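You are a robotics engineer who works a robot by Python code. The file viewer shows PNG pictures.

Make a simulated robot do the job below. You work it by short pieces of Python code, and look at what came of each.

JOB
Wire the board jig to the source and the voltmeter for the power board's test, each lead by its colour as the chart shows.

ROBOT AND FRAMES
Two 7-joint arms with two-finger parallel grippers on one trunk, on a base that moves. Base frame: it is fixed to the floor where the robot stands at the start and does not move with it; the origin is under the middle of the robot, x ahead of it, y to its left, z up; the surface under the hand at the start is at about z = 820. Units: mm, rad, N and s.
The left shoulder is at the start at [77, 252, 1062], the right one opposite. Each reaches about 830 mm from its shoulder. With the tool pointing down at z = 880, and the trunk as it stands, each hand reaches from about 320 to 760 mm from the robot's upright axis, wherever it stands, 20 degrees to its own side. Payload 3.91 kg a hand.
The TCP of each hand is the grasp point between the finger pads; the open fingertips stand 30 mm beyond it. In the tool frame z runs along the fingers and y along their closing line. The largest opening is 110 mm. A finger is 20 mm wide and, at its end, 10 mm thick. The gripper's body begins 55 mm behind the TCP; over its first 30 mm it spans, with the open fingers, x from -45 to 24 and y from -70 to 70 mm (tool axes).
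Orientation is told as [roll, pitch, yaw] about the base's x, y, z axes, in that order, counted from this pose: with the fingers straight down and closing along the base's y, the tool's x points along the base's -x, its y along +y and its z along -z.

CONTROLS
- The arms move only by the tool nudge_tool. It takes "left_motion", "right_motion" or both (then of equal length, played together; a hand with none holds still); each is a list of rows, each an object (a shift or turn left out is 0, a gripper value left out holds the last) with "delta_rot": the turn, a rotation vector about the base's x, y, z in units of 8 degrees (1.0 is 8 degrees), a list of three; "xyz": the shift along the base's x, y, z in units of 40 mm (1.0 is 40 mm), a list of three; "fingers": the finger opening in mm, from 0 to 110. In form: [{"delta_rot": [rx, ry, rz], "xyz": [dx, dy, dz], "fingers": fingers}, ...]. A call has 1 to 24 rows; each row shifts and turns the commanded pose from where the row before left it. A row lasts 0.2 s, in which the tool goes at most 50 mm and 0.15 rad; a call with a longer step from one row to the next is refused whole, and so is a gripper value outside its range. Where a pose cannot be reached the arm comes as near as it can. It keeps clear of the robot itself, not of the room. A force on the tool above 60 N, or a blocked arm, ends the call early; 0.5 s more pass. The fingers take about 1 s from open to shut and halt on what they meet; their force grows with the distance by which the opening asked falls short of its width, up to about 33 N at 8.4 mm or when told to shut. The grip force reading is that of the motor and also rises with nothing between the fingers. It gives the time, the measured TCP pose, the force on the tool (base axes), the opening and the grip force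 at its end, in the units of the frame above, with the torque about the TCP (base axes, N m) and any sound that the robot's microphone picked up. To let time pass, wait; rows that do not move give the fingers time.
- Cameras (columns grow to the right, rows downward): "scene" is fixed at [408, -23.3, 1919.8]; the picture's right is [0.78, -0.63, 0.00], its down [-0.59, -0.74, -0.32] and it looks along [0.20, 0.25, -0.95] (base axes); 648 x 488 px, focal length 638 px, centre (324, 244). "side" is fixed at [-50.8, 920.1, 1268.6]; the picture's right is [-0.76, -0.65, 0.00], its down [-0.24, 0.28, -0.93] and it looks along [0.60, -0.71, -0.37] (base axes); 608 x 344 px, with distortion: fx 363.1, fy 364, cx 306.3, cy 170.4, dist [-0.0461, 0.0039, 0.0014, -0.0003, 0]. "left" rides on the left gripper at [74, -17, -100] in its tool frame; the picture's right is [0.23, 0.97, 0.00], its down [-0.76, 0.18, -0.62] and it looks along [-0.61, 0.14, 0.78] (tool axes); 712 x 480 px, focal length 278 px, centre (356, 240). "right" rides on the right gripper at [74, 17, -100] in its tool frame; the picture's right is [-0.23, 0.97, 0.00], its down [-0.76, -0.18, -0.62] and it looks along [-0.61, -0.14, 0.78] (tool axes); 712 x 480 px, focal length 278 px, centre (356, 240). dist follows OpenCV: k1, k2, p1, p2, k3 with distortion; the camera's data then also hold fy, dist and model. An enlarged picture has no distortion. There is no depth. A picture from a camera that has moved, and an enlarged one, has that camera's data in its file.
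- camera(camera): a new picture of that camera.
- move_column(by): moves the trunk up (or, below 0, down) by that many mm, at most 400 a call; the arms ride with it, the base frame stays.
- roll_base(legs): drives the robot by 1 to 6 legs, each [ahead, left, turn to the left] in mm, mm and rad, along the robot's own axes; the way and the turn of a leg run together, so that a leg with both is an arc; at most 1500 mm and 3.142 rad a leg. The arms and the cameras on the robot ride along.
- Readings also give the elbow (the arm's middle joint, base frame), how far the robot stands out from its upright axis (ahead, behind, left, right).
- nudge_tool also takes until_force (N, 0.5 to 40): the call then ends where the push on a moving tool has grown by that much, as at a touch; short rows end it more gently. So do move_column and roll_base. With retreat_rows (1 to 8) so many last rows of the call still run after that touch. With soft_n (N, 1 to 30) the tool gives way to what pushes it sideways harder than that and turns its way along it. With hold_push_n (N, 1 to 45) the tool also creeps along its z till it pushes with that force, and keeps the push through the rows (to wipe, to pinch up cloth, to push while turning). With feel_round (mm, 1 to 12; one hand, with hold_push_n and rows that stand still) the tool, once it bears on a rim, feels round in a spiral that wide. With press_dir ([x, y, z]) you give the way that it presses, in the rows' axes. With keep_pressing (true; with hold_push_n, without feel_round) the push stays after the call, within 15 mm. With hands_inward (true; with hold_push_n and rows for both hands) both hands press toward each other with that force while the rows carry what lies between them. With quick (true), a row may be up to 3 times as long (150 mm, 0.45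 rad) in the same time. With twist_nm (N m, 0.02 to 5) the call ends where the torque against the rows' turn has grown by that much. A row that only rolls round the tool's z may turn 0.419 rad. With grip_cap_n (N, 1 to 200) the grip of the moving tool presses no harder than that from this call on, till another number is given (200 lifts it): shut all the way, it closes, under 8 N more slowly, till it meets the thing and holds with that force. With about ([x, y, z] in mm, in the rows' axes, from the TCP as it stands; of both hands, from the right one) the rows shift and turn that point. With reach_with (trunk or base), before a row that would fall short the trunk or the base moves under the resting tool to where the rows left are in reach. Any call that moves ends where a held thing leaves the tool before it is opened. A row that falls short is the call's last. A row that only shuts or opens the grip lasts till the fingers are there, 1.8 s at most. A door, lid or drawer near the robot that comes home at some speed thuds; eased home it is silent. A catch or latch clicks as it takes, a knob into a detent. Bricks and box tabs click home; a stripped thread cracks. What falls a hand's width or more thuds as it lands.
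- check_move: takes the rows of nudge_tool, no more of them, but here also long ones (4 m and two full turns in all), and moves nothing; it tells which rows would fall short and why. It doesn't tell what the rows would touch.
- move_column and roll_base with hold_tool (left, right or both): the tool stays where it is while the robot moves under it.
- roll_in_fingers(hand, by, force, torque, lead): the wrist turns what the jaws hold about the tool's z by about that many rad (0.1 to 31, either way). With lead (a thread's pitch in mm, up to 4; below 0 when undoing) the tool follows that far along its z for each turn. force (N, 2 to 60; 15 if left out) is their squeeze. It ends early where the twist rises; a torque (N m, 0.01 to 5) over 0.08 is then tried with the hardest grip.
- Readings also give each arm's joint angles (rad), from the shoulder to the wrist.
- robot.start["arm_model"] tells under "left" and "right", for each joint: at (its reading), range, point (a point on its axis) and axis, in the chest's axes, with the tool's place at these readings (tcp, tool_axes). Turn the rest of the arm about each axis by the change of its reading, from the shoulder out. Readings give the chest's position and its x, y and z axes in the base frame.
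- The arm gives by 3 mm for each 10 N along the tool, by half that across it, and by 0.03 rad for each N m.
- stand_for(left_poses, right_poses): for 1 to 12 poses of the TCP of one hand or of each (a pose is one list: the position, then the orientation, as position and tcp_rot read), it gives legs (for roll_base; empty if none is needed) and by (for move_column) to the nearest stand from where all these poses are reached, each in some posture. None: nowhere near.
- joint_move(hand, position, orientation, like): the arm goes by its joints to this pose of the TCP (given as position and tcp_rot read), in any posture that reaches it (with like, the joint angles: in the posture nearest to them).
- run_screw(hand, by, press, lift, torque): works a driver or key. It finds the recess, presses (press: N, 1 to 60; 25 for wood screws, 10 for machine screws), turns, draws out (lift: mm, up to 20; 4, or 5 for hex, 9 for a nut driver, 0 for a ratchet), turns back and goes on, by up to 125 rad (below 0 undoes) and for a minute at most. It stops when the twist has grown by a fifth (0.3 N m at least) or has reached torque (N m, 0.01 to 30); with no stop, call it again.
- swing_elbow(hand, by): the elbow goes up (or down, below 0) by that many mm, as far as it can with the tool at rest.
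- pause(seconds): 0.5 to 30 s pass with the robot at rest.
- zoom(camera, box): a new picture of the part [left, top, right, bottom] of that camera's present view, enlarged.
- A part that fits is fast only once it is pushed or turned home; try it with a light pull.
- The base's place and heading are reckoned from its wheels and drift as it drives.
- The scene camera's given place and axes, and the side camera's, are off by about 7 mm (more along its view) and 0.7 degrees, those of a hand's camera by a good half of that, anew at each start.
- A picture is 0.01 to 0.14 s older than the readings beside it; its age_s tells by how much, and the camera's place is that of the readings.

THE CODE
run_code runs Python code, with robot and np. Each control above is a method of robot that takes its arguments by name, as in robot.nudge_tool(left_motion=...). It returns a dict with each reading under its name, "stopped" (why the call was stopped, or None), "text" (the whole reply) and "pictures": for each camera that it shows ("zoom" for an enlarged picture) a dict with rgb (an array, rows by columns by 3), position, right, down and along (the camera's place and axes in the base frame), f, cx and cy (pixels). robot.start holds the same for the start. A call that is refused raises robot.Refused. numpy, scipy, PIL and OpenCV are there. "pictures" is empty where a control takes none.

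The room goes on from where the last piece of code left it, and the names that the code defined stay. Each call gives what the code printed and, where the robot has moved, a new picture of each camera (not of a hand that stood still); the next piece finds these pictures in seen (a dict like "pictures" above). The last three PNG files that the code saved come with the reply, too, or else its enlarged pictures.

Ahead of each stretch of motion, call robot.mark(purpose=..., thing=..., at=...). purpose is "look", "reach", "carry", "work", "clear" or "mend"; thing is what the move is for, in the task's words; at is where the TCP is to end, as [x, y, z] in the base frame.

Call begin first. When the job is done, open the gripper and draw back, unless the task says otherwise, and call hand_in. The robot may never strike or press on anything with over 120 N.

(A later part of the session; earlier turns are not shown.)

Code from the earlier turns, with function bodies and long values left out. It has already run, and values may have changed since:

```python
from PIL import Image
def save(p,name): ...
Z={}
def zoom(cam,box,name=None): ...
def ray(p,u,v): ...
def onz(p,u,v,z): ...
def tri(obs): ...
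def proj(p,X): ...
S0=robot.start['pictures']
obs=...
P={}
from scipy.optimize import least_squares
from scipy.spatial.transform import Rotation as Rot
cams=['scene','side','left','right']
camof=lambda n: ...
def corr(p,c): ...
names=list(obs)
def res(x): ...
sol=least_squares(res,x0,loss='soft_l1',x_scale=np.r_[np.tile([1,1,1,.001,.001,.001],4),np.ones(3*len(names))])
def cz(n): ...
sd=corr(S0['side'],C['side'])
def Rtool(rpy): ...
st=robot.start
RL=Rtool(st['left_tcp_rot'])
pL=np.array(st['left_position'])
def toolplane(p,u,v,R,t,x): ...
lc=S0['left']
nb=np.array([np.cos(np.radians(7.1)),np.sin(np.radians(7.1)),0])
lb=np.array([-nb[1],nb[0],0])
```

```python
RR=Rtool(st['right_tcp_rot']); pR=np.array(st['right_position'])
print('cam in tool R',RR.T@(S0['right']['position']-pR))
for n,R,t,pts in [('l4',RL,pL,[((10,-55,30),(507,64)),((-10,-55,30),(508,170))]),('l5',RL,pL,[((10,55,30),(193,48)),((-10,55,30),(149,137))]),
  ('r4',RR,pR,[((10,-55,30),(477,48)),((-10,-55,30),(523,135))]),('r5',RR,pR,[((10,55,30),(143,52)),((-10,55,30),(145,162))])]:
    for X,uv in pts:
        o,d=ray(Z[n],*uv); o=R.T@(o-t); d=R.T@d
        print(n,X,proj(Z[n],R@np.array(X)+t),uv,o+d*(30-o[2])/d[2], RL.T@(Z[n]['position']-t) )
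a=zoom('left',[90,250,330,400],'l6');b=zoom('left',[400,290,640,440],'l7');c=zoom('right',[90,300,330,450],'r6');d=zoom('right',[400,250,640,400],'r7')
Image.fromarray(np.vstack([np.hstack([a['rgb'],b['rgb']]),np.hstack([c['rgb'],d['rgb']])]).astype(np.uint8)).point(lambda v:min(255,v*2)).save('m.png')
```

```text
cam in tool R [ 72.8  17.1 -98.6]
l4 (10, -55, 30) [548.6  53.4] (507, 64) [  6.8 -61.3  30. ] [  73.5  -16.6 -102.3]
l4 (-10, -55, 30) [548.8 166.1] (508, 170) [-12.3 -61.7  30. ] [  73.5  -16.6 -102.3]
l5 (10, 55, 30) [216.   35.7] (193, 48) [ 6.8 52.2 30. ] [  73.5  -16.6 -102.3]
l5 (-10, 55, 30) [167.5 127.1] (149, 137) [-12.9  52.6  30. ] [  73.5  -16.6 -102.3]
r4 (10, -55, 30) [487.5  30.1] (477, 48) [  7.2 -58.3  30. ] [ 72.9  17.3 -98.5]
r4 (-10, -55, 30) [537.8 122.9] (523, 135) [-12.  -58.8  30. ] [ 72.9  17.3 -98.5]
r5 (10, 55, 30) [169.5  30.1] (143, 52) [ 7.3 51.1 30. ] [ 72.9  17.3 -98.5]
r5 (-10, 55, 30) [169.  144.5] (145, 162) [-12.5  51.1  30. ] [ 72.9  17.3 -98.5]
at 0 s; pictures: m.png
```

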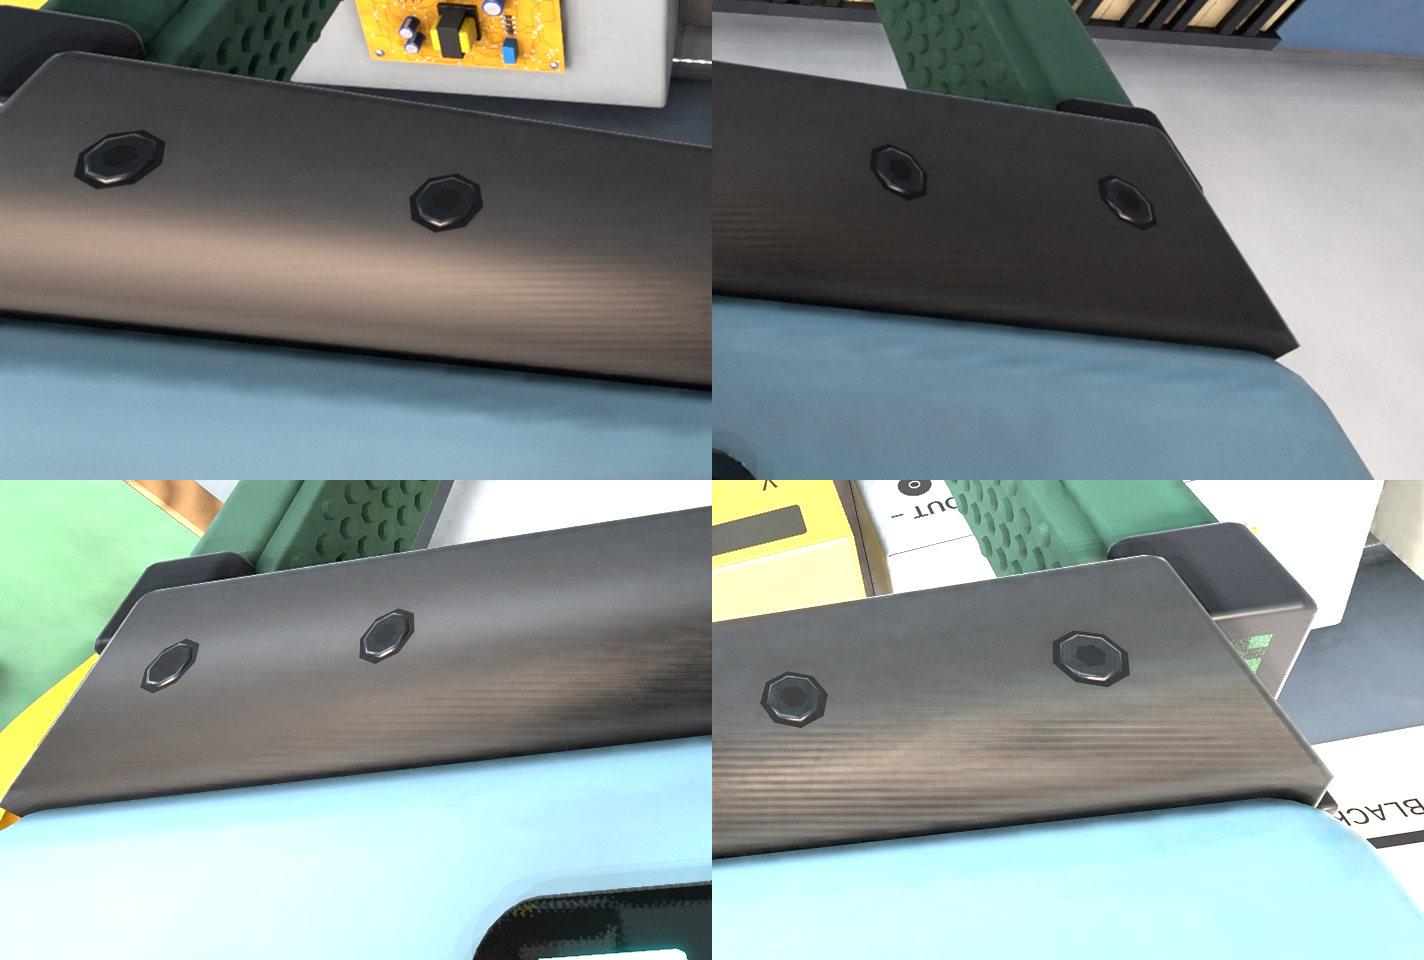

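```python
tips=[('l4',(10,-55,30),(507,64)),('l4',(-10,-55,30),(508,170)),('l5',(10,55,30),(193,48)),('l5',(-10,55,30),(149,137)),
 ('r4',(10,-55,30),(477,48)),('r4',(-10,-55,30),(523,135)),('r5',(10,55,30),(143,52)),('r5',(-10,55,30),(145,162))]
scr=[('l6',-1,0,(119,159)),('l6',-1,1,(446,202)),('l7',1,1,(187,171)),('l7',1,0,(415,202)),('r6',-1,0,(169,185)),('r6',-1,1,(387,156)),('r7',1,1,(82,219)),('r7',1,0,(379,178))]
obs['V'].append(('l4',184,64)); obs['COM'].append(('l4',62,51))
TT={'left':(RL,pL),'right':(RR,pR)}
def res2(x):
    r=list(res(x[:-7])); Cc={c:x[6*i:6*i+6] for i,c in enumerate(cams)}
    sx,so,si,sz,tw,tz,ty=x[-7:]
    for n,X,uv in tips:
        R,t=TT[camof(n)]; X=np.array([X[0]*tw/10,X[1]*ty/55,tz])
        r+=list((proj(corr(Z[n],Cc[camof(n)]),R@X+t)-uv)/3)
    for n,s,i,uv in scr:
        R,t=TT[camof(n)]; X=np.array([sx,s*(si if i else so),sz])
        r+=list((proj(corr(Z[n],Cc[camof(n)]),R@X+t)-uv)/2)
    r+=[(sx-24)/1.5,(tz-29.5)/.7,(ty-55)/.4,(tw-9.7)/.5]
    return np.array(r)
x0=np.r_[sol.x,24,42,22,-68,9.7,29.5,55]
sol2=least_squares(res2,x0,loss='soft_l1',x_scale=np.r_[np.tile([1,1,1,.001,.001,.001],4),np.ones(3*len(names)+7)])
C={c:sol2.x[6*i:6*i+6] for i,c in enumerate(cams)}
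for c in cams: print(c,C[c][:3],np.degrees(C[c][3:]).round(2).tolist())
print(sol2.x[-7:]); print(res2(sol2.x)[-36:])
for i,k in enumerate(names):
    P[k]=sol2.x[24+3*i:27+3*i]; print(k,P[k])
```

```text
scene [ 2.7  1.8 -2.9] [0.02, -0.12, -0.99]
side [ 1.3  1.2 -1.8] [0.14, -0.07, -0.65]
left [-0.3  3.5 -3.4] [0.4, 0.1, 0.38]
right [-3.1  3.8  1.6] [0.08, -0.15, -0.04]
[ 23.5  44.8  24.6 -64.    9.6  29.3  55.2]
[-0.6 -0.5 -0.   0.9 -0.1  0.4 -0.8  0.1 -0.3  0.1  0.4 -0.4 -0.2  0.1
 -0.3 -1.4  0.1 -0.8  0.1 -0.2 -0.1  0.5  0.2  0.5  0.1  1.1  0.2  0.3
  0.2 -0.3 -0.2 -0.6 -0.3 -0.4  0.4 -0.3]
DC+ [615.3 385.5 860.2]
DC- [624.  330.3 860.2]
IN+ [661.5 244.6 860.2]
IN- [668.2 190.1 860.8]
OUT+ [676.7 121.1 861. ]
OUT- [683.8  66.1 860.1]
V [645.1 -16.9 859.9]
COM [651.3 -72.4 860.1]
srcBR [630.1 299.8 818.2]
srcBL [610.2 417.2 820.4]
srcTR [630.3 300.5 931.8]
srcTL [610.4 414.2 933.7]
jigTL [659.7 273.2 905.9]
jigBL [657.8 273.9 820.5]
jigTR [689.1  38.3 906.3]
jigBR [688.1  36.9 819.4]
vBL [641.6  14.7 819.9]
vBR [ 655.1 -104.   820.2]
vTL [643.2  14.  931.1]
vTR [ 655.7 -102.7  931.3]
sdtip [587.4 298.2 824.2]
greenRtip [ 609.1 -106.5  825.1]
greenRend [594.4 -56.1 824.8]
blackRtip [490.7 -55.1 825.8]
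blackRend [486.4  -3.8 825.3]
blueRtip [404.6  66.3 825. ]
blueRend [393.9 117.1 826.2]
greenLtip [465.7 390.6 823.8]
greenLend [479.4 340.8 827.7]
blackLtip [446.5 460.2 824.9]
blackLend [451.  407.5 827.7]
blueLtip [302.6 574.1 825.9]
blueLend [313.8 521.9 827. ]
at 0 s; pictures: none, as the robot has not moved
```

```python
import json
def hd(a,b): d=np.array(a)-np.array(b); return np.arctan2(d[1],d[0])
def dirv(y): return np.array([np.cos(y),np.sin(y),0.])
yawS=hd(P['DC+'],P['DC-'])-np.pi/2; yawJ=hd(P['IN+'],P['OUT-'])-np.pi/2; yawV=hd(P['V'],P['COM'])-np.pi/2
print(np.degrees([yawS,hd(P['srcBL'],P['srcBR'])-np.pi/2,hd(P['srcTL'],P['srcTR'])-np.pi/2,yawJ,hd(P['jigTL'],P['jigTR'])-np.pi/2,yawV,hd(P['vBL'],P['vBR'])-np.pi/2,hd(P['vTL'],P['vTR'])-np.pi/2]))
def grasp_of(tip,end,z=850.5):
    y=hd(tip,end); g=np.array(tip)-dirv(y)*31.5; g[2]=z
    return g,y
G={k:grasp_of(P[k+'tip'],P[k+'end']) for k in['greenR','greenL','blackR','blackL','blueR','blueL']}
for k,(g,y) in G.items(): print(k,g,round(np.degrees(y),1),np.linalg.norm(P[k+'tip']-P[k+'end']).round(1))
def sockpose(k,back=17.5):
    y={'D':yawS,'I':yawJ,'O':yawJ,'V':yawV,'C':yawV}[k[0]]
    return list(P[k]-dirv(y)*back+[0,0,24.5])+[0,0,y]
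gp=lambda k:list(G[k][0])+[0,0,G[k][1]]
L=[gp('greenL'),sockpose('OUT+'),gp('blackL'),sockpose('DC-'),gp('blueL'),sockpose('OUT-'),sockpose('DC+'),sockpose('IN+')]
Rr=[gp('greenR'),sockpose('V'),gp('blackR'),sockpose('IN-'),gp('blueR'),sockpose('COM')]
f=lambda L:[[float(v) for v in p] for p in L]
print(robot.stand_for(left_poses=f(L),right_poses=f(Rr))['text'])
print(robot.stand_for(left_poses=[[845,442,851,0,0,1.72]])['text'])
print(robot.stand_for(left_poses=[[845,442,851,0,0,1.72-np.pi]])['text'])
```

```text
[9.  9.6 9.9 7.1 7.1 6.3 6.5 6.1]
greenR [600.3 -76.2 850.5] -73.7 52.5
greenL [474.  360.2 850.5] 105.3 51.8
blackR [488.  -23.7 850.5] -85.2 51.5
blackL [449.2 428.8 850.5] 94.8 53.0
blueR [398.1  97.2 850.5] -78.2 51.9
blueL [309.2 543.3 850.5] 102.1 53.4
legs: [[150.0, 0.0, 0.0], [0.0, 0.0, 0.262]]
by: 0.0
legs: [[150.0, 150.0, 0.0], [0.0, 0.0, -0.524]]
by: 0.0
legs: [[150.0, 150.0, 0.0], [0.0, 0.0, -0.524]]
by: 0.0
at 0 s; pictures: scene, side
```

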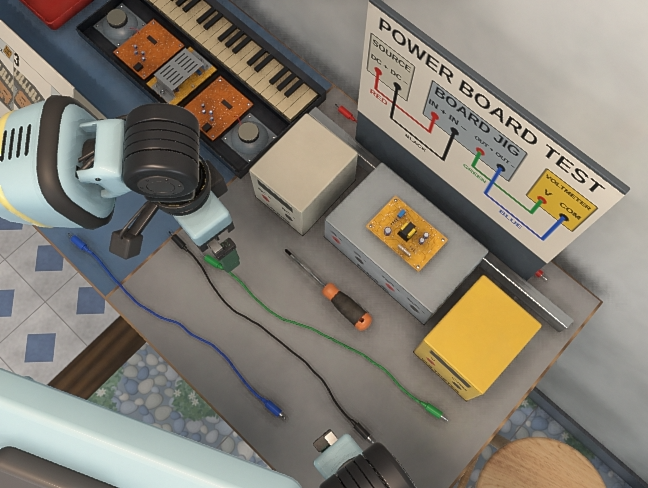

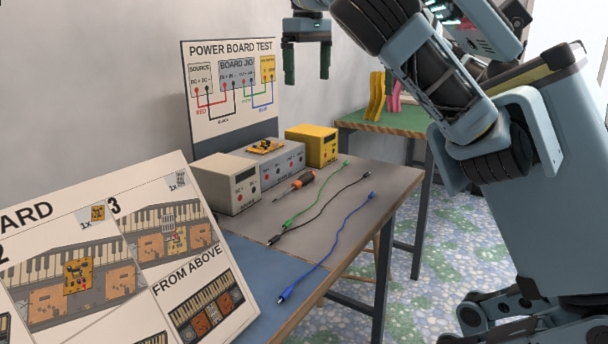

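```python
for nm,p in zip(['greenL','OUT+','blackL','DC-','blueL','OUT-','DC+','IN+'],L):
    print('L',nm,robot.stand_for(left_poses=f([p]))['text'].replace('\n',' '))
for nm,p in zip(['greenR','V','blackR','IN-','blueR','COM','OUT+','OUT-'],Rr+[sockpose('OUT+'),sockpose('OUT-')]):
    print('R',nm,robot.stand_for(right_poses=f([p]))['text'].replace('\n',' '))
cur=dict(st)
def pose(h,r=None):
    r=r or cur
    return np.array(r[h+'_position'],float),Rot.from_euler('xyz',r[h+'_tcp_rot'])
def longrows(h,poses):
    p,R=pose(h); rows=[]
    for q in poses:
        p2=np.array(q[:3]); R2=Rot.from_euler('xyz',q[3:6])
        rows.append({'xyz':((p2-p)/40).tolist(),'delta_rot':((R2*R.inv()).as_rotvec()/np.radians(8)).tolist()})
        p,R=p2,R2
    return rows
up=lambda p,d=80:[p[0],p[1],p[2]+d]+list(p[3:])
print(robot.check_move(right_motion=longrows('right',[up(Rr[0]),Rr[0],up(Rr[0],40),Rr[1],up(Rr[1]),up(Rr[2]),Rr[2],Rr[3],up(Rr[4]),Rr[4],Rr[5]]))['text'])
print(robot.check_move(left_motion=longrows('left',[up(L[0]),L[0],L[1],up(L[2]),L[2],L[3],up(L[4]),L[4],L[5]]))['text'])
```

```text
L greenL legs: [] by: 0.0
L OUT+ legs: [[75.0, -75.0, 0.0]] by: 0.0
L blackL legs: [] by: 0.0
L DC- legs: [[75.0, 0.0, 0.0]] by: 0.0
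L blueL legs: [] by: 0.0
L OUT- legs: [[150.0, 0.0, 0.0]] by: 0.0
L DC+ legs: [[75.0, 0.0, 0.0]] by: 0.0
L IN+ legs: [[75.0, 0.0, 0.0]] by: 0.0
R greenR legs: [[75.0, 0.0, 0.0]] by: 0.0
R V legs: [[75.0, 75.0, 0.0]] by: 0.0
R blackR legs: [] by: 0.0
R IN- legs: [[150.0, 150.0, 0.0]] by: 0.0
R blueR legs: [] by: 0.0
R COM legs: [[75.0, 0.0, 0.0]] by: 0.0
R OUT+ legs: [[150.0, 150.0, 0.0]] by: 0.0
R OUT- legs: [[150.0, 75.0, 0.0]] by: 0.0
right hand would fall short: row 8, 9 (row 8: the arm would meet the robot's body; short by 112.0 mm and 0.681 rad; another posture of the arm reaches the last pose; with reach_with the robot looks for a place from which the rows are in reach)
left hand would fall short: row 3, 4, 9 (row 3: joint 2 at its end (1 is at the shoulder); short by 103.0 mm and 0.576 rad; another posture of the arm reaches the last pose; with reach_with the robot looks for a place from which the rows are in reach)
at 0 s; pictures: scene, side
```

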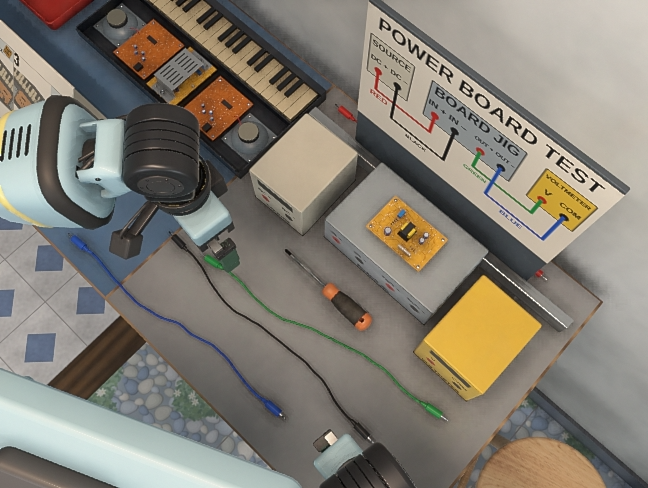

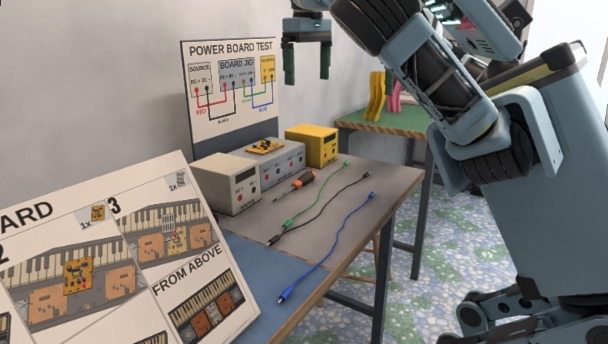

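```python
zoom('side',[300,160,608,344],'s5'); zoom('side',[340,0,608,220],'s6'); zoom('scene',[0,220,330,488],'c9')
```

```text
at 0 s; pictures: 054_zoom.png, 055_zoom.png, 056_zoom.png
```

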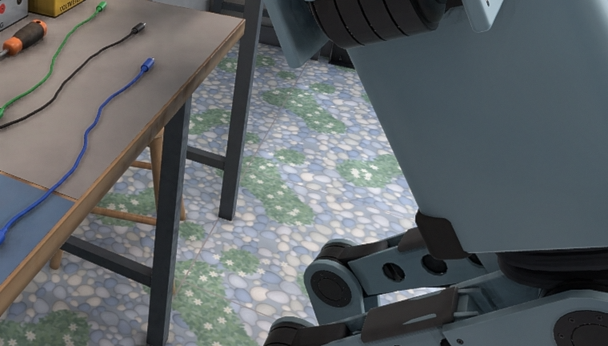

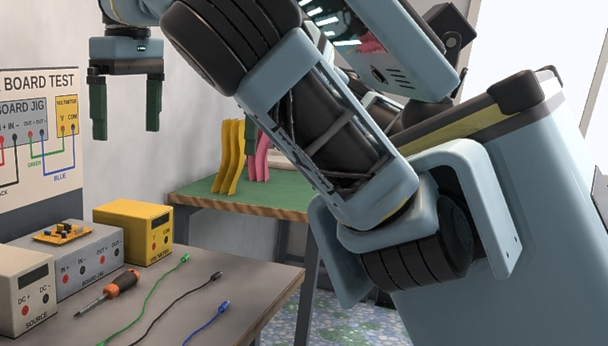

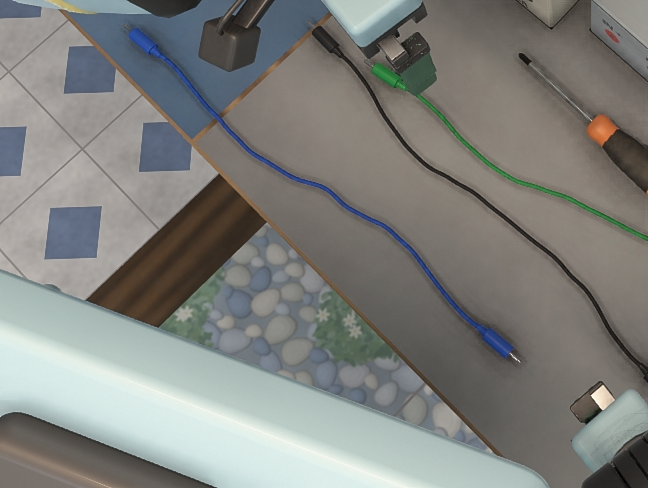

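```python
def ony(p,u,v,y):
    o,d=ray(p,u,v); return o+d*(y-o[1])/d[1]
def onn(p,u,v,nv,c):
    o,d=ray(p,u,v); return o+d*(c-o@nv)/(d@nv)
print('tab corner',tri([(cz('s5'),245,21),(cz('s3'),474,59)])[0], onz(cz('s5'),245,21,820), onz(cz('s5'),76,201,820))
for uv in [(187,110),(165,346),(148,346),(165,130)]:
    print('leg',[ (onn(cz('s5'),*uv,nb,c)).round(0).tolist() for c in (345,360,380,400)])
print('leg2 foot',onz(cz('s5'),226,219,0))
for y in (-100,-150,-200,-250): print('knee R',ony(cz('s5'),304,277,y))
for y in (100,150,200,250): print('knee L',ony(cz('s5'),266,342,y))
for y in (-100,0,100): print('trunk',ony(cz('s5'),417,212,y),ony(cz('s5'),349,52,y))
print(onz(cz('c9'),196,145,820),onz(cz('c9'),500,452,820),onz(cz('c9'),65,14,820))
AM=st['arm_model']
def fk(h,q):
    m=AM[h]; R=np.eye(3); t=np.zeros(3); pts=[]; axs=[]
    for i in range(7):
        a=np.array(m['axis'][i]); a=a/np.linalg.norm(a); p=np.array(m['point'][i])
        pts.append(R@p+t); axs.append(R@a)
        Ri=Rot.from_rotvec(a*(q[i]-m['at'][i])).as_matrix()
        t=t+R@(p-Ri@p); R=R@Ri
    return R@np.array(m['tcp'])+t, R@np.array(m['tool_axes']).T, np.array(pts), np.array(axs)
CA=np.array(st['chest axes']).T; CP=np.array(st['chest position'])
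for h in('left','right'):
    t,R,pts,_=fk(h,st[h+'_joint angles']); print(CA@t+CP,(CA@R).round(2).tolist()); print(pts@CA.T+CP)
```

```text
tab corner [ -49.5  921.3 1266.8] [ 360.8 -193.6  820. ] [289.9 433.6 820. ]
leg [[340.0, 64.0, 754.0], [360.0, 19.0, 727.0], [388.0, -43.0, 690.0], [416.0, -104.0, 653.0]]
leg [[340.0, 58.0, 251.0], [361.0, 12.0, 196.0], [389.0, -50.0, 124.0], [417.0, -111.0, 51.0]]
leg [[329.0, 152.0, 339.0], [349.0, 111.0, 289.0], [376.0, 56.0, 223.0], [403.0, 1.0, 157.0]]
leg [[328.0, 158.0, 766.0], [348.0, 117.0, 739.0], [375.0, 63.0, 703.0], [402.0, 8.0, 668.0]]
leg2 foot [ 519.2 -674.5    0. ]
knee R [ 161.7 -100.   406.4]
knee R [ 172.1 -150.   364.3]
knee R [ 182.4 -200.   322.2]
knee R [ 192.8 -250.   280. ]
knee L [156.  100.  425.2]
knee L [143.5 150.  476.4]
knee L [131.  200.  527.6]
knee L [118.5 250.  578.9]
trunk [  21.9 -100.   617. ] [ 159.5 -100.   848.2]
trunk [ 14.9   0.  680.6] [139.    0.  889.2]
trunk [  7.9 100.  744.2] [118.6 100.  930.2]
[289.6 426.8 820. ] [342.   18.8 820. ] [263.4 624.1 820. ]
[ 471.1  287.8 1184.7] [[-1.0, -0.0, 0.0], [-0.0, 1.0, -0.0], [-0.0, -0.0, -1.0]]
[[  76.3  181.9 1062. ]
 [  76.3  251.9 1062. ]
 [ 112.7  316.3 1129.1]
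 [ 220.5  448.2 1290.8]
 [ 307.2  410.6 1331.1]
 [ 470.7  288.  1374.7]
 [ 470.9  288.  1319.7]]
[ 425.4  -72.9 1119.9] [[-1.0, 0.0, -0.0], [0.0, 1.0, -0.0], [0.0, -0.0, -1.0]]
[[  76.3 -182.1 1062. ]
 [  76.3 -252.1 1062. ]
 [ 165.5 -287.3 1089.9]
 [ 379.5 -343.5 1168.9]
 [ 412.9 -261.5 1220.9]
 [ 425.7  -72.8 1309.9]
 [ 425.6  -72.9 1254.9]]
at 0 s; pictures: none, as the robot has not moved
```

```python
from PIL import ImageDraw
p=zoom('side',[330,230,520,344],'s7'); p=cz('s7')
im=Image.fromarray(p['rgb'].astype(np.uint8)).resize((1216,688),Image.BICUBIC); d=ImageDraw.Draw(im)
for z,col in((200,'red'),(0,'yellow')):
  for x in (150,200,250,300,400):
    for y in (0,-100,-200,-300):
        u,v=proj(p,[x,y,z])*2; d.ellipse([u-3,v-3,u+3,v+3],fill=col); d.text((u+4,v-5),f'{x},{y}',fill=col)
im.save('m.png')
```

```text
at 0 s; pictures: m.png
```

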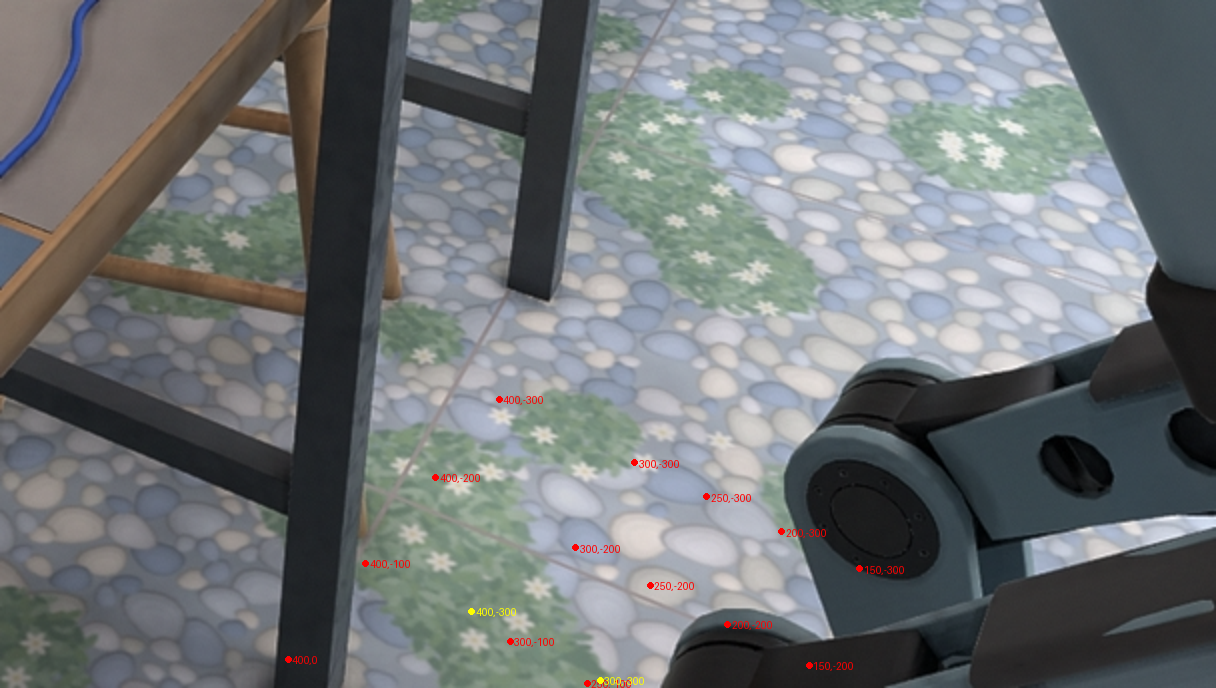

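```python
B0=np.array(st['robot x, y, heading'])
def shifted(poses,stand,B=None):
    B=B0 if B is None else B
    out=[]; dh=B[2]-stand[2]; Rz=Rot.from_euler('z',dh)
    for q in poses:
        p=Rz.apply(np.array(q[:3])-[stand[0],stand[1],0])+[B[0],B[1],0]
        out.append(list(p)+list((Rz*Rot.from_euler('xyz',q[3:6])).as_euler('xyz')))
    return out
seqR=[up(Rr[0]),Rr[0],Rr[1],up(Rr[2]),Rr[2],up(Rr[3],30),Rr[3],up(Rr[4]),Rr[4],up(Rr[5],30),Rr[5]]
seqL=[up(L[0]),L[0],L[1],up(L[2]),L[2],up(L[3],30),L[3],up(L[4]),L[4],up(L[5],30),L[5],L[6],L[7]]
import time
t0=time.time()
for stand in [(75,50,0),(100,50,0),(100,100,0),(130,60,0),(150,100,0),(100,50,.124),(130,80,.124)]:
    print(stand)
    print('  ',robot.check_move(right_motion=longrows('right',shifted(seqR,stand)))['text'][:130])
    print('  ',robot.check_move(left_motion=longrows('left',shifted(seqL,stand)))['text'][:130])
print(time.time()-t0)
```

```text
(75, 50, 0)
   right hand would fall short: row 6, 7 (row 6: the arm would meet the robot's body; short by 25.0 mm and 0.14 rad; another posture 
   left hand would fall short: row 3, 4, 10, 11, 12 (row 3: joint 2 at its end (1 is at the shoulder); short by 97.0 mm and 0.541 rad
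(100, 50, 0)
   right hand would fall short: row 6, 7 (row 6: the arm would meet the robot's body; short by 13.0 mm and 0.087 rad; another posture
   left hand would fall short: row 3, 4, 10, 11, 12 (row 3: joint 2 at its end (1 is at the shoulder); short by 86.0 mm and 0.489 rad
(100, 100, 0)
   every row is in reach
   left hand would fall short: row 3, 4, 8, 9, 10 (row 3: joint 2 at its end (1 is at the shoulder); short by 133.0 mm and 0.75 rad; 
(130, 60, 0)
   every row is in reach
   left hand would fall short: row 3, 4, 8, 9, 10, 11, 12 (row 3: joint 2 at its end (1 is at the shoulder); short by 83.0 mm and 0.4
(150, 100, 0)
   right hand would fall short: row 8, 9 (row 8: the arm would meet the robot's body; short by 16.0 mm and 0.087 rad; another posture
   left hand would fall short: row 1, 2, 3, 4, 5, 6, 8, 9, 10, 11, 12 (row 1: joint 4 at its end (1 is at the shoulder); short by 4.0
(100, 50, 0.124)
   every row is in reach
   left hand would fall short: row 3, 4, 10, 11, 12, 13 (row 3: joint 2 at its end (1 is at the shoulder); short by 150.0 mm and 0.83
(130, 80, 0.124)
   every row is in reach
   left hand would fall short: row 3, 4, 8, 9, 10, 11, 12, 13 (row 3: joint 2 at its end (1 is at the shoulder); short by 164.0 mm an
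12.341691970825195
at 0 s; pictures: scene, side
```

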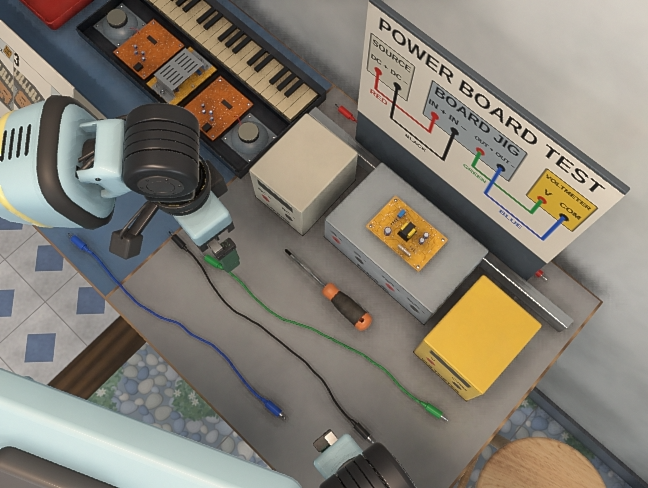

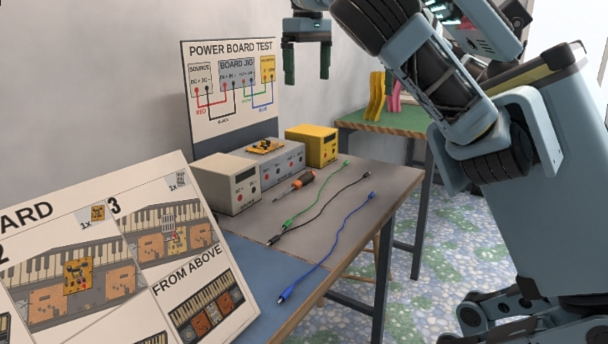

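```python
RNG={h:np.array(AM[h]['range']) for h in AM}
def chest_for(stand,CPx=None,CAx=None,B=None):
    B=B0 if B is None else B; CPx=CP if CPx is None else CPx; CAx=CA if CAx is None else CAx
    Rz=Rot.from_euler('z',stand[2]-B[2]).as_matrix()
    return Rz@(CPx-[B[0],B[1],0])+[stand[0],stand[1],0], Rz@CAx
def fkw(h,q,ch):
    t,R,pts,ax=fk(h,q); cp,ca=ch
    return ca@t+cp,ca@R,pts@ca.T+cp,ax@ca.T
def ik(h,pose6,q0,ch,elbow=None,it=60):
    q=np.array(q0,float); Rt=Rtool(pose6[3:6]); pt=np.array(pose6[:3])
    for _ in range(it):
        t,R,pts,ax=fkw(h,q,ch)
        e=np.r_[(pt-t)/300,Rot.from_matrix(Rt@R.T).as_rotvec()]
        if np.linalg.norm(e)<1e-4: break
        J=np.vstack([np.cross(ax,t-pts).T/300,ax.T])
        dq=J.T@np.linalg.solve(J@J.T+1e-3*np.eye(6),e)
        dq*=min(1,.4/max(1e-9,np.abs(dq).max()))
        q=np.clip(q+dq,RNG[h][:,0]+.02,RNG[h][:,1]-.02)
    return q,np.linalg.norm(e)
ch=chest_for((130,60,0))
rng=np.random.default_rng(0)
for nm,p in [('greenLup',up(L[0],100)),('OUT+',L[1]),('blueL',L[4]),('DC+',L[6])]:
    sols=[]
    for i in range(60):
        q,e=ik('left',p,rng.uniform(RNG['left'][:,0],RNG['left'][:,1]),ch)
        if e<1e-3: sols.append(q)
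    print(nm,len(sols))
    for q in sorted(sols,key=lambda q:(q[1]>1.57,q[5]>0,q[0]))[::max(1,len(sols)//10)]:
        print('   ',q.round(2).tolist(),fkw('left',q,ch)[2][3])
print('sign corner',tri([(sd,180,150),(corr(S0['left'],C['left']),617,13)]), 'low',onz(sd,261,312,820))
zoom('scene',[0,0,160,160],'c10'); zoom('left',[500,0,712,240],'l8')
```

```text
greenLup 22
    [2.62, 1.28, -1.79, 2.43, 1.85, -1.63, 2.97] [ 318.9  625.9 1113.8]
    [1.64, 1.16, -0.69, 2.43, -1.37, 1.99, -0.08] [ 351.8  612.4 1010.8]
    [1.64, 1.16, -0.7, 2.43, -1.37, 1.99, -0.08] [ 351.8  612.4 1011. ]
    [1.64, 1.16, -0.7, 2.43, -1.37, 1.99, -0.08] [ 351.8  612.4 1011. ]
    [2.22, 1.28, -1.35, 2.43, -1.32, 1.75, -0.14] [ 329.3  626.  1079.1]
    [2.95, 1.24, -2.15, 2.43, -1.26, 1.52, -0.2] [ 310.1  621.8 1146.2]
    [0.36, 2.29, 0.28, 2.43, 2.08, -1.06, 2.74] [ 282.   560.  1276.8]
    [0.42, 2.55, 0.11, 2.43, 2.27, -0.83, 2.54] [ 276.   499.1 1332.5]
    [0.42, 2.55, 0.11, 2.43, 2.27, -0.83, 2.54] [ 276.   499.1 1332.5]
    [-0.84, 1.85, 1.7, 2.43, -1.32, 1.72, -0.14] [ 327.   626.3 1086.4]
    [-0.11, 1.92, 0.9, 2.43, -1.25, 1.49, -0.21] [ 307.5  619.7 1156.4]
OUT+ 14
    [1.78, 0.24, -1.04, 1.59, 1.2, -1.99, 1.29] [522.3 370.8 961.1]
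    [1.78, 0.24, -1.04, 1.59, 1.2, -1.99, 1.29] [522.4 370.9 961.1]
    [1.78, 0.24, -1.04, 1.59, 1.2, -1.99, 1.29] [522.4 370.9 961.1]
    [1.78, 0.24, -1.04, 1.59, 1.2, -1.99, 1.29] [522.4 370.9 961.1]
    [1.78, 0.24, -1.04, 1.59, 1.2, -1.99, 1.29] [522.4 370.9 961.1]
    [1.78, 0.24, -1.04, 1.59, 1.2, -1.99, 1.29] [522.4 370.9 961.1]
    [2.2, 0.34, -1.62, 1.59, 1.63, -1.54, 1.36] [ 531.3  399.8 1082.3]
    [2.49, 0.27, -2.02, 1.59, 1.93, -1.24, 1.3] [ 520.   379.6 1164.9]
    [1.78, 0.24, -1.04, 1.59, -1.94, 1.99, -1.85] [522.4 370.9 961.2]
    [1.93, 0.31, -1.26, 1.59, -1.77, 1.82, -1.8] [ 529.3  389.9 1005.1]
    [2.08, 0.34, -1.46, 1.59, -1.62, 1.66, -1.78] [ 531.9  398.9 1048.9]
    [2.09, 0.34, -1.47, 1.59, -1.61, 1.66, -1.78] [ 531.9  399.  1050.6]
    [2.77, 0.06, -2.44, 1.59, -0.75, 0.93, -2.08] [ 489.9  315.5 1242.6]
    [2.83, -0.02, -2.55, 1.59, -0.58, 0.86, -2.19] [ 479.1  291.7 1257.1]
blueL 0
DC+ 20
    [1.49, 0.96, -0.72, 2.01, 1.36, -1.99, 1.0] [388.4 575.8 956.1]
    [1.49, 0.96, -0.72, 2.01, 1.36, -1.99, 1.0] [388.4 575.8 956.1]
    [1.8, 1.08, -1.12, 2.01, 1.49, -1.77, 1.04] [ 382.9  596.1 1015.4]
    [2.92, 0.89, -2.55, 2.01, 1.89, -1.12, 0.96] [ 382.5  564.2 1200.7]
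    [1.5, 0.96, -0.72, 2.01, -1.78, 1.99, -2.14] [388.4 575.9 956.2]
    [1.59, 1.01, -0.85, 2.01, -1.73, 1.91, -2.12] [386.1 585.1 977.6]
    [-1.13, 2.03, 1.76, 2.01, 1.55, -1.67, 1.04] [ 381.2  600.6 1046.1]
    [-0.79, 2.03, 1.35, 2.01, 1.64, -1.51, 1.04] [ 379.7  600.2 1092.6]
    [-0.3, 2.19, 0.71, 2.01, 1.84, -1.19, 0.98] [ 381.2  575.2 1180.7]
    [-0.05, 2.55, 0.24, 2.01, -0.94, 0.81, -2.38] [ 392.   496.3 1274.5]
sign corner (array([ 401.4,  550.5, 1042.8]), [102.0, 102.0]) low [316.5 598.1 820. ]
at 0 s; pictures: 073_zoom.png, 074_zoom.png
```

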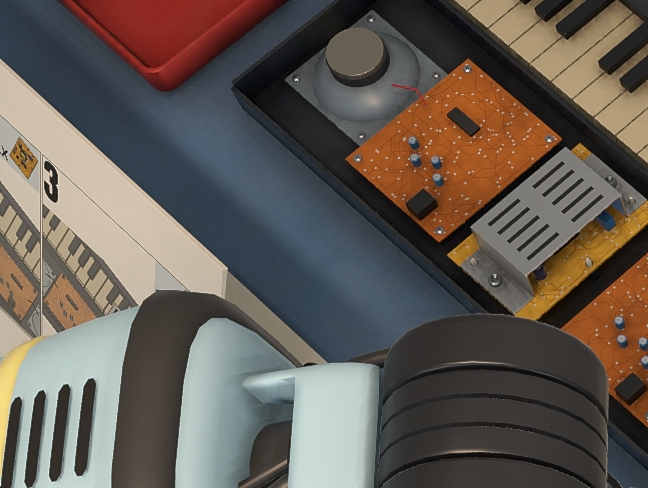

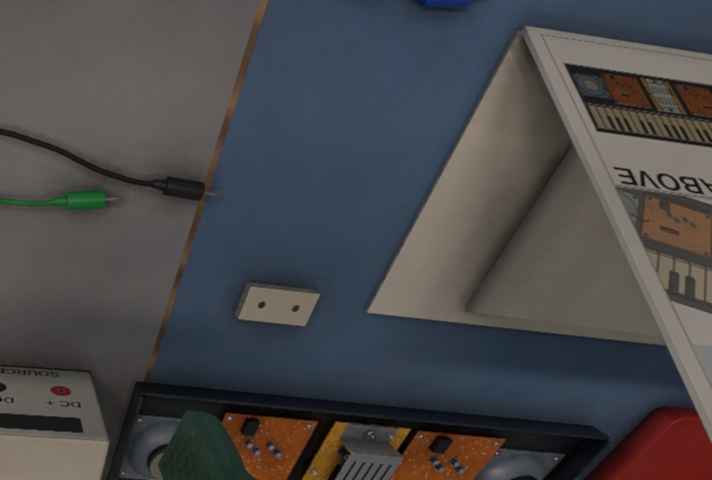

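```python
print('sign top corner',tri([(sd,180,150),(cz('c10'),226,268)]))
print('sign low corner',tri([(sd,261,312),(cz('l8'),525,27)]))
print('base corners',onz(cz('l8'),368,313,820),onz(cz('l8'),522,30,820))
print('small part',onz(cz('l8'),238,320,826),onz(cz('l8'),320,291,826))
print('kbd',onz(cz('l8'),137,382,860),onz(cz('l8'),608,425,860))
```

```text
sign top corner (array([ 460.8,  623.3, 1084.6]), [0.8, 0.8])
sign low corner (array([311. , 603.8, 827.5]), [0.7, 0.7])
base corners [502.  632.3 820. ] [311.9 609.  820. ]
small part [532.  522.2 826. ] [493.4 576.4 826. ]
kbd [592.2 446.6 860. ] [534.6 883.7 860. ]
at 0 s; pictures: none, as the robot has not moved
```

```python
bl2=[378,282,850.5,0,0,np.radians(115)]
mid=lambda a,b,z,yaw:[(a[0]+b[0])/2,(a[1]+b[1])/2,z,0,0,yaw]
seq=[up(Rr[0]),Rr[0],Rr[1],mid(Rr[1],L[0],960,1.),L[0],up(L[1],20),L[1],up(Rr[2]),Rr[2],up(Rr[3],20),Rr[3],up(Rr[4]),Rr[4],Rr[5],mid(Rr[5],bl2,960,1.),bl2,up(L[5],30),L[5]]
for stand in [(60,100,.3),(60,150,.3),(100,100,.3),(100,130,.25),(80,180,.2),(100,160,.124),(100,200,.124),(60,200,.124),(100,60,.45),(60,100,.45),(40,150,.45)]:
    try: print(stand,robot.check_move(right_motion=longrows('right',shifted(seq[:9],stand)))['text'][:135])
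    except robot.Refused as e: print(e)
    try: print('     ',robot.check_move(right_motion=longrows('right',shifted(seq[8:],stand)))['text'][:135])
    except robot.Refused as e: print(e)
```

```text
(60, 100, 0.3) right hand would fall short: row 5, 6 (row 5: joint 7 at its end (1 is at the shoulder); short by 57.0 mm and 0.209 rad; another postur
      every row is in reach
(60, 150, 0.3) right hand would fall short: row 5, 6 (row 5: joint 7 at its end (1 is at the shoulder); short by 39.0 mm and 0.157 rad; another postur
      right hand would fall short: row 5 (row 5: joint 4 at its end (1 is at the shoulder); short by 80.0 mm and 0.0 rad; another posture of 
(100, 100, 0.3) right hand would fall short: row 5 (row 5: joint 7 at its end (1 is at the shoulder); short by 26.0 mm and 0.087 rad; another posture o
      every row is in reach
(100, 130, 0.25) right hand would fall short: row 5 (row 5: joint 7 at its end (1 is at the shoulder); short by 26.0 mm and 0.087 rad; another posture o
      right hand would fall short: row 4, 5, 6 (row 4: joint 4 at its end (1 is at the shoulder); short by 4.0 mm and 0.017 rad; another post
(80, 180, 0.2) right hand would fall short: row 5, 6 (row 5: joint 7 at its end (1 is at the shoulder); short by 38.0 mm and 0.157 rad; another postur
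      right hand would fall short: row 4, 5, 6 (row 4: joint 4 at its end (1 is at the shoulder); short by 11.0 mm and 0.052 rad; another pos
(100, 160, 0.124) right hand would fall short: row 5, 6 (row 5: joint 7 at its end (1 is at the shoulder); short by 44.0 mm and 0.157 rad; another postur
      every row is in reach
(100, 200, 0.124) right hand would fall short: row 5 (row 5: joint 7 at its end (1 is at the shoulder); short by 32.0 mm and 0.122 rad; another posture o
      right hand would fall short: row 4, 5, 6 (row 4: joint 4 at its end (1 is at the shoulder); short by 19.0 mm and 0.105 rad; another pos
(60, 200, 0.124) right hand would fall short: row 5, 6 (row 5: joint 7 at its end (1 is at the shoulder); short by 80.0 mm and 0.297 rad; another postur
      right hand would fall short: row 8 (row 8: joint 7 at its end (1 is at the shoulder); short by 20.0 mm and 0.087 rad; another posture o
(100, 60, 0.45) right hand would fall short: row 5, 8, 9 (row 5: joint 7 at its end (1 is at the shoulder); short by 11.0 mm and 0.035 rad; the last po
      right hand would fall short: row 1, 6 (row 1: joint 4 at its end (1 is at the shoulder); short by 53.0 mm and 0.314 rad; another postur
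(60, 100, 0.45) right hand would fall short: row 5 (row 5: joint 7 at its end (1 is at the shoulder); short by 25.0 mm and 0.087 rad; another posture o
      right hand would fall short: row 4, 5, 6 (row 4: joint 4 at its end (1 is at the shoulder); short by 5.0 mm and 0.017 rad; another post
(40, 150, 0.45) right hand would fall short: row 5 (row 5: joint 7 at its end (1 is at the shoulder); short by 28.0 mm and 0.105 rad; another posture o
      right hand would fall short: row 4, 5, 6 (row 4: joint 4 at its end (1 is at the shoulder); short by 27.0 mm and 0.157 rad; another pos
at 0 s; pictures: scene, side
```

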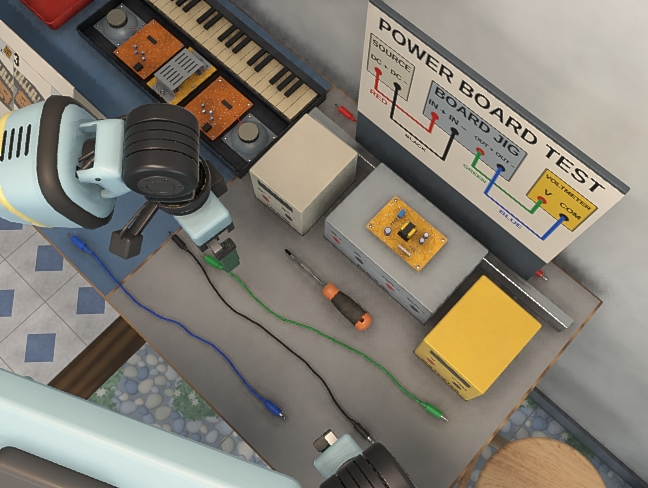

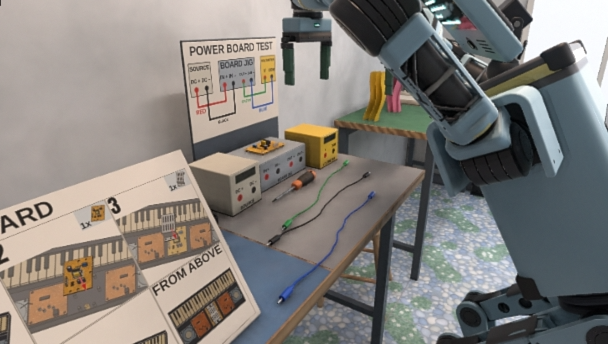

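```python
def seg_d(p,a,b):
    t=np.clip((p-a)@(b-a)/((b-a)@(b-a)),0,1); return np.linalg.norm(p-a-t*(b-a))
sg0=np.array([311,604,822.]); sg1=np.array([461,623,1085.]); sg2=np.array([502,632,820.])
signpts=np.array([a+(b-a)*t+lb*s for a,b in((sg0,sg1),(sg1,sg2)) for t in np.linspace(0,1,16) for s in np.arange(0,400,20)])
chTL=np.array([819,377,1237.]); chBL=np.array([819,377,850.])
chartpts=np.array([chBL+(chTL-chBL)*t-lb*s for t in np.linspace(0,1,27) for s in np.arange(0,401,16)])
def clear(pts,cloud):
    S=[pts[1]+(pts[3]-pts[1])*t for t in np.linspace(0,1,8)]+[pts[3]+(pts[5]-pts[3])*t for t in np.linspace(0,1,10)]
    return min(np.linalg.norm(cloud-s,axis=1).min() for s in S)
def follow(h,q,poses,ch,n=12,verbose=True):
    out=[]
    for pz in poses:
        t,R,_,_=fkw(h,q,ch); R0=Rot.from_matrix(R@np.diag([-1.,1,-1])); R1=Rot.from_euler('xyz',pz[3:6]); rv=(R1*R0.inv()).as_rotvec(); cs=[];cc=[]
        for s in np.linspace(0,1,n+1)[1:]:
            q,e=ik(h,list(t+(np.array(pz[:3])-t)*s)+list((Rot.from_rotvec(rv*s)*R0).as_euler('xyz')),q,ch)
            pts=fkw(h,q,ch)[2]; cs.append(clear(pts,signpts)); cc.append(clear(pts,chartpts))
        if verbose: print('  ',np.array(pz[:3]).round(0),q.round(2).tolist(),'elb',pts[3].round(0),'sign',round(min(cs)),'chart',round(min(cc)),'err',round(e,3))
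    return q
q0=np.array(st['left_joint angles'])
for stand in [(100,50,.124),(110,70,.06)]:
    ch=chest_for(stand); print(stand)
    tgt=up(L[0],130)
    q1,e=ik('left',tgt,[2.85,1.1,-2.1,2.3,1.9,-1.4,2.8],ch); print(q1.round(2).tolist(),e)
    a=fkw('left',q0,ch)[0]; b=fkw('left',q1,ch)[0]
    for s in np.linspace(0,1,7):
        t,R,pts,_=fkw('left',q0+(q1-q0)*s,ch); print('     ',t,R[:,2].round(2).tolist(),round(seg_d(t,a,b)),pts[3],round(clear(pts,signpts)))
    follow('left',q1,[L[0],up(L[1],20),L[1],up(L[2]),L[2],L[3],up(L[4]),L[4],L[5]],ch)
```

```text
(100, 50, 0.124)
[2.87, 0.99, -2.07, 2.19, 1.97, -1.47, 2.79] 1.6255938117302742e-07
      [ 533.7  398.2 1184.7] [0.0, -0.0, -1.0] 0 [ 264.8  525.5 1290.8] 291
      [ 458.7  539.  1182.3] [0.12, -0.03, -0.99] 160 [ 146.3  576.6 1266.8] 287
      [ 408.7  600.6 1110. ] [0.2, -0.2, -0.96] 239 [  82.4  616.  1186.3] 225
      [ 425.1  569.5 1028. ] [0.19, -0.39, -0.9] 209 [  95.5  640.4 1101.3] 134
      [467.5 477.1 989.1] [0.1, -0.47, -0.88] 114 [ 165.3  646.2 1064.7] 89
      [484.1 386.7 981.6] [-0.0, -0.33, -0.94] 27 [ 241.6  630.7 1099.6] 135
      [474.  360.2 980.5] [-0.0, -0.0, -1.0] 0 [ 273.3  594.1 1189.9] 189
   [474. 360. 850.] [2.63, 0.97, -2.23, 2.25, 1.64, -1.22, 2.89] elb [ 304.  596. 1144.] sign 144 chart 345 err 0.0
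   [659. 119. 906.] [2.38, 0.1, -1.85, 1.28, 1.88, -1.41, 1.12] elb [ 469.  359. 1136.] sign 143 chart 190 err 0.0
   [659. 119. 886.] [2.35, 0.1, -1.87, 1.29, 1.86, -1.38, 1.12] elb [ 471.  358. 1126.] sign 268 chart 190 err 0.0
   [449. 429. 930.] [2.83, 1.25, -2.15, 2.26, 1.79, -1.51, 2.47] elb [ 217.  632. 1133.] sign 153 chart 205 err 0.0
   [449. 429. 850.] [2.67, 1.24, -2.25, 2.27, 1.59, -1.33, 2.5] elb [ 228.  633. 1112.] sign 134 chart 374 err 0.0
   [607. 328. 885.] [2.49, 0.67, -2.03, 1.73, 1.82, -1.31, 1.0] elb [ 385.  530. 1147.] sign 130 chart 217 err 0.0
   [309. 543. 930.] [2.83, 1.95, -1.87, 2.4, 1.67, -1.99, 2.17] elb [ 39. 621. 993.] sign 133 chart 239 err 0.0
   [309. 543. 850.] [2.73, 2.03, -2.08, 2.42, 1.43, -1.79, 2.09] elb [ 13. 608. 979.] sign 132 chart 536 err 0.0
   [666.  64. 885.] [2.35, -0.07, -1.89, 1.11, 1.92, -1.38, 1.11] elb [ 475.  301. 1124.] sign 142 chart 190 err 0.0
(110, 70, 0.06)
[2.92, 1.05, -2.07, 2.29, 1.97, -1.49, 2.89] 2.978023077141853e-05
      [ 565.1  389.7 1184.7] [0.0, -0.0, -1.0] 0 [ 304.9  534.  1290.8] 271
      [ 496.3  530.4 1183.3] [0.11, -0.02, -0.99] 156 [ 188.6  590.2 1269.9] 275
      [ 446.7  592.9 1113.9] [0.17, -0.18, -0.97] 230 [ 124.   632.8 1192.1] 216
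      [ 455.1  562.2 1034.1] [0.16, -0.37, -0.91] 199 [ 133.6  657.6 1107.8] 128
      [485.3 471.6 994.6] [0.07, -0.44, -0.89] 108 [ 198.5  662.2 1068.8] 88
      [491.  385.  984.9] [-0.01, -0.31, -0.95] 27 [ 270.2  646.7 1099. ] 121
      [474.  360.2 980.5] [-0.0, -0.0, -1.0] 0 [ 298.5  614.  1183.6] 169
   [474. 360. 850.] [2.66, 1.04, -2.26, 2.35, 1.61, -1.23, 2.98] elb [ 329.  614. 1141.] sign 122 chart 345 err 0.011
   [659. 119. 906.] [2.41, 0.16, -1.87, 1.39, 1.89, -1.38, 1.22] elb [ 494.  375. 1143.] sign 119 chart 190 err 0.0
   [659. 119. 886.] [2.38, 0.16, -1.88, 1.39, 1.86, -1.35, 1.22] elb [ 497.  375. 1134.] sign 255 chart 190 err 0.0
   [449. 429. 930.] [2.89, 1.35, -2.17, 2.36, 1.78, -1.56, 2.56] elb [ 236.  653. 1117.] sign 132 chart 205 err 0.0
   [449. 429. 850.] [2.72, 1.34, -2.3, 2.38, 1.55, -1.38, 2.59] elb [ 245.  653. 1100.] sign 121 chart 374 err 0.0
   [607. 328. 885.] [2.54, 0.74, -2.07, 1.85, 1.81, -1.29, 1.09] elb [ 407.  550. 1153.] sign 110 chart 217 err 0.0
   [309. 543. 930.] [2.66, 2.07, -1.68, 2.49, 1.72, -1.99, 2.19] elb [ 41. 628. 992.] sign 113 chart 239 err 0.006
   [309. 543. 850.] [2.58, 2.16, -1.94, 2.49, 1.44, -1.77, 2.11] elb [ 14. 611. 982.] sign 126 chart 537 err 0.034
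   [666.  64. 885.] [2.33, 0.0, -1.84, 1.21, 1.86, -1.39, 1.22] elb [ 502.  321. 1120.] sign 112 chart 190 err 0.0
at 0 s; pictures: none, as the robot has not moved
```

```python
gl=list(L[0]); gl[5]=np.radians(96)
seq=[up(Rr[0]),Rr[0],Rr[1],mid(Rr[1],gl,960,1.),up(gl,60),gl,up(L[1],20),L[1],up(Rr[2]),Rr[2],up(Rr[3],20),Rr[3],up(Rr[4]),Rr[4],Rr[5],mid(Rr[5],bl2,960,1.),bl2,up(L[5],30),L[5]]
for stand in [(100,100,.3),(110,90,.3),(90,110,.3),(120,100,.22),(120,130,.15),(100,80,.35)]:
    try: print(stand,robot.check_move(right_motion=longrows('right',shifted(seq[:10],stand)))['text'][:135])
    except robot.Refused as e: print(e)
    try: print('     ',robot.check_move(right_motion=longrows('right',shifted(seq[9:],stand)))['text'][:135])
    except robot.Refused as e: print(e)
ch=chest_for((100,100,.3))
follow('right',np.array(st['right_joint angles']),seq,ch);
```

```text
(100, 100, 0.3) every row is in reach
      every row is in reach
(110, 90, 0.3) right hand would fall short: row 10 (row 10: joint 4 at its end (1 is at the shoulder); short by 70.0 mm and 0.0 rad; the last pose is 
      right hand would fall short: row 1 (row 1: joint 4 at its end (1 is at the shoulder); short by 10.0 mm and 0.052 rad; another posture o
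(90, 110, 0.3) every row is in reach
      every row is in reach
(120, 100, 0.22) right hand would fall short: row 5 (row 5: the arm would meet the robot's body; short by 10.0 mm and 0.035 rad; another posture of the 
      every row is in reach
(120, 130, 0.15) right hand would fall short: row 5 (row 5: the arm would meet the robot's body; short by 9.0 mm and 0.035 rad; another posture of the a
      every row is in reach
(100, 80, 0.35) right hand would fall short: row 10 (row 10: joint 4 at its end (1 is at the shoulder); short by 70.0 mm and 0.0 rad; the last pose is 
      right hand would fall short: row 1 (row 1: joint 4 at its end (1 is at the shoulder); short by 9.0 mm and 0.052 rad; another posture of
   [600. -76. 930.] [2.15, 1.2, -1.39, 2.15, -1.46, 1.73, -0.59] elb [ 481. -356. 1069.] sign 531 chart 274 err 0.0
   [600. -76. 850.] [2.0, 1.21, -1.49, 2.17, -1.63, 1.56, -0.6] elb [ 477. -359. 1045.] sign 713 chart 274 err 0.0
   [628. -19. 884.] [2.08, 1.01, -1.46, 2.03, -1.57, 1.64, -1.93] elb [ 522. -308. 1054.] sign 663 chart 239 err 0.0
   [551. 171. 960.] [2.21, 0.44, -1.4, 1.89, -1.43, 1.75, -2.37] elb [ 583. -131. 1092.] sign 466 chart 243 err 0.0
   [474. 360. 910.] [2.16, -0.15, -1.48, 1.41, -1.56, 1.66, -2.95] elb [ 536.   59. 1074.] sign 263 chart 292 err 0.0
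   [474. 360. 850.] [2.07, -0.15, -1.57, 1.42, -1.63, 1.57, -2.95] elb [ 536.   58. 1042.] sign 262 chart 320 err 0.0
   [659. 119. 906.] [2.14, 0.58, -1.47, 1.68, -1.56, 1.67, -1.86] elb [ 579. -177. 1066.] sign 285 chart 190 err 0.0
   [659. 119. 886.] [2.11, 0.58, -1.49, 1.69, -1.59, 1.64, -1.86] elb [ 578. -178. 1056.] sign 541 chart 190 err 0.0
   [488. -24. 930.] [2.21, 1.09, -1.41, 2.49, -1.36, 1.68, 0.07] elb [ 506. -329. 1080.] sign 548 chart 206 err 0.004
   [488. -24. 850.] [2.03, 1.1, -1.55, 2.49, -1.66, 1.57, 0.06] elb [ 503. -332. 1044.] sign 646 chart 370 err 0.032
   [651. 188. 905.] [2.16, 0.39, -1.5, 1.53, -1.55, 1.65, -1.82] elb [ 584. -112. 1071.] sign 475 chart 190 err 0.0
   [651. 188. 885.] [2.13, 0.39, -1.52, 1.54, -1.58, 1.62, -1.81] elb [ 585. -113. 1061.] sign 474 chart 190 err 0.0
   [398.  97. 930.] [2.26, 0.5, -1.43, 2.48, -1.35, 1.61, 0.52] elb [ 580. -152. 1103.] sign 474 chart 212 err 0.0
   [398.  97. 850.] [2.1, 0.5, -1.63, 2.49, -1.65, 1.55, 0.53] elb [ 582. -150. 1049.] sign 520 chart 314 err 0.014
   [634. -74. 885.] [2.19, 1.16, -1.6, 2.04, -1.54, 1.58, -2.07] elb [ 490. -347. 1070.] sign 534 chart 241 err 0.0
   [506. 104. 960.] [2.32, 0.64, -1.47, 2.19, -1.33, 1.65, -2.27] elb [ 570. -196. 1117.] sign 525 chart 248 err 0.0
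   [378. 282. 850.] [2.13, -0.05, -1.63, 1.92, -1.6, 1.51, -2.88] elb [ 553.   28. 1059.] sign 339 chart 292 err 0.0
   [666.  64. 915.] [2.24, 0.73, -1.59, 1.76, -1.48, 1.61, -1.94] elb [ 564. -227. 1090.] sign 356 chart 190 err 0.0
   [666.  64. 885.] [2.19, 0.74, -1.61, 1.77, -1.53, 1.56, -1.93] elb [ 564. -227. 1077.] sign 595 chart 190 err 0.0
at 0 s; pictures: scene, side
```

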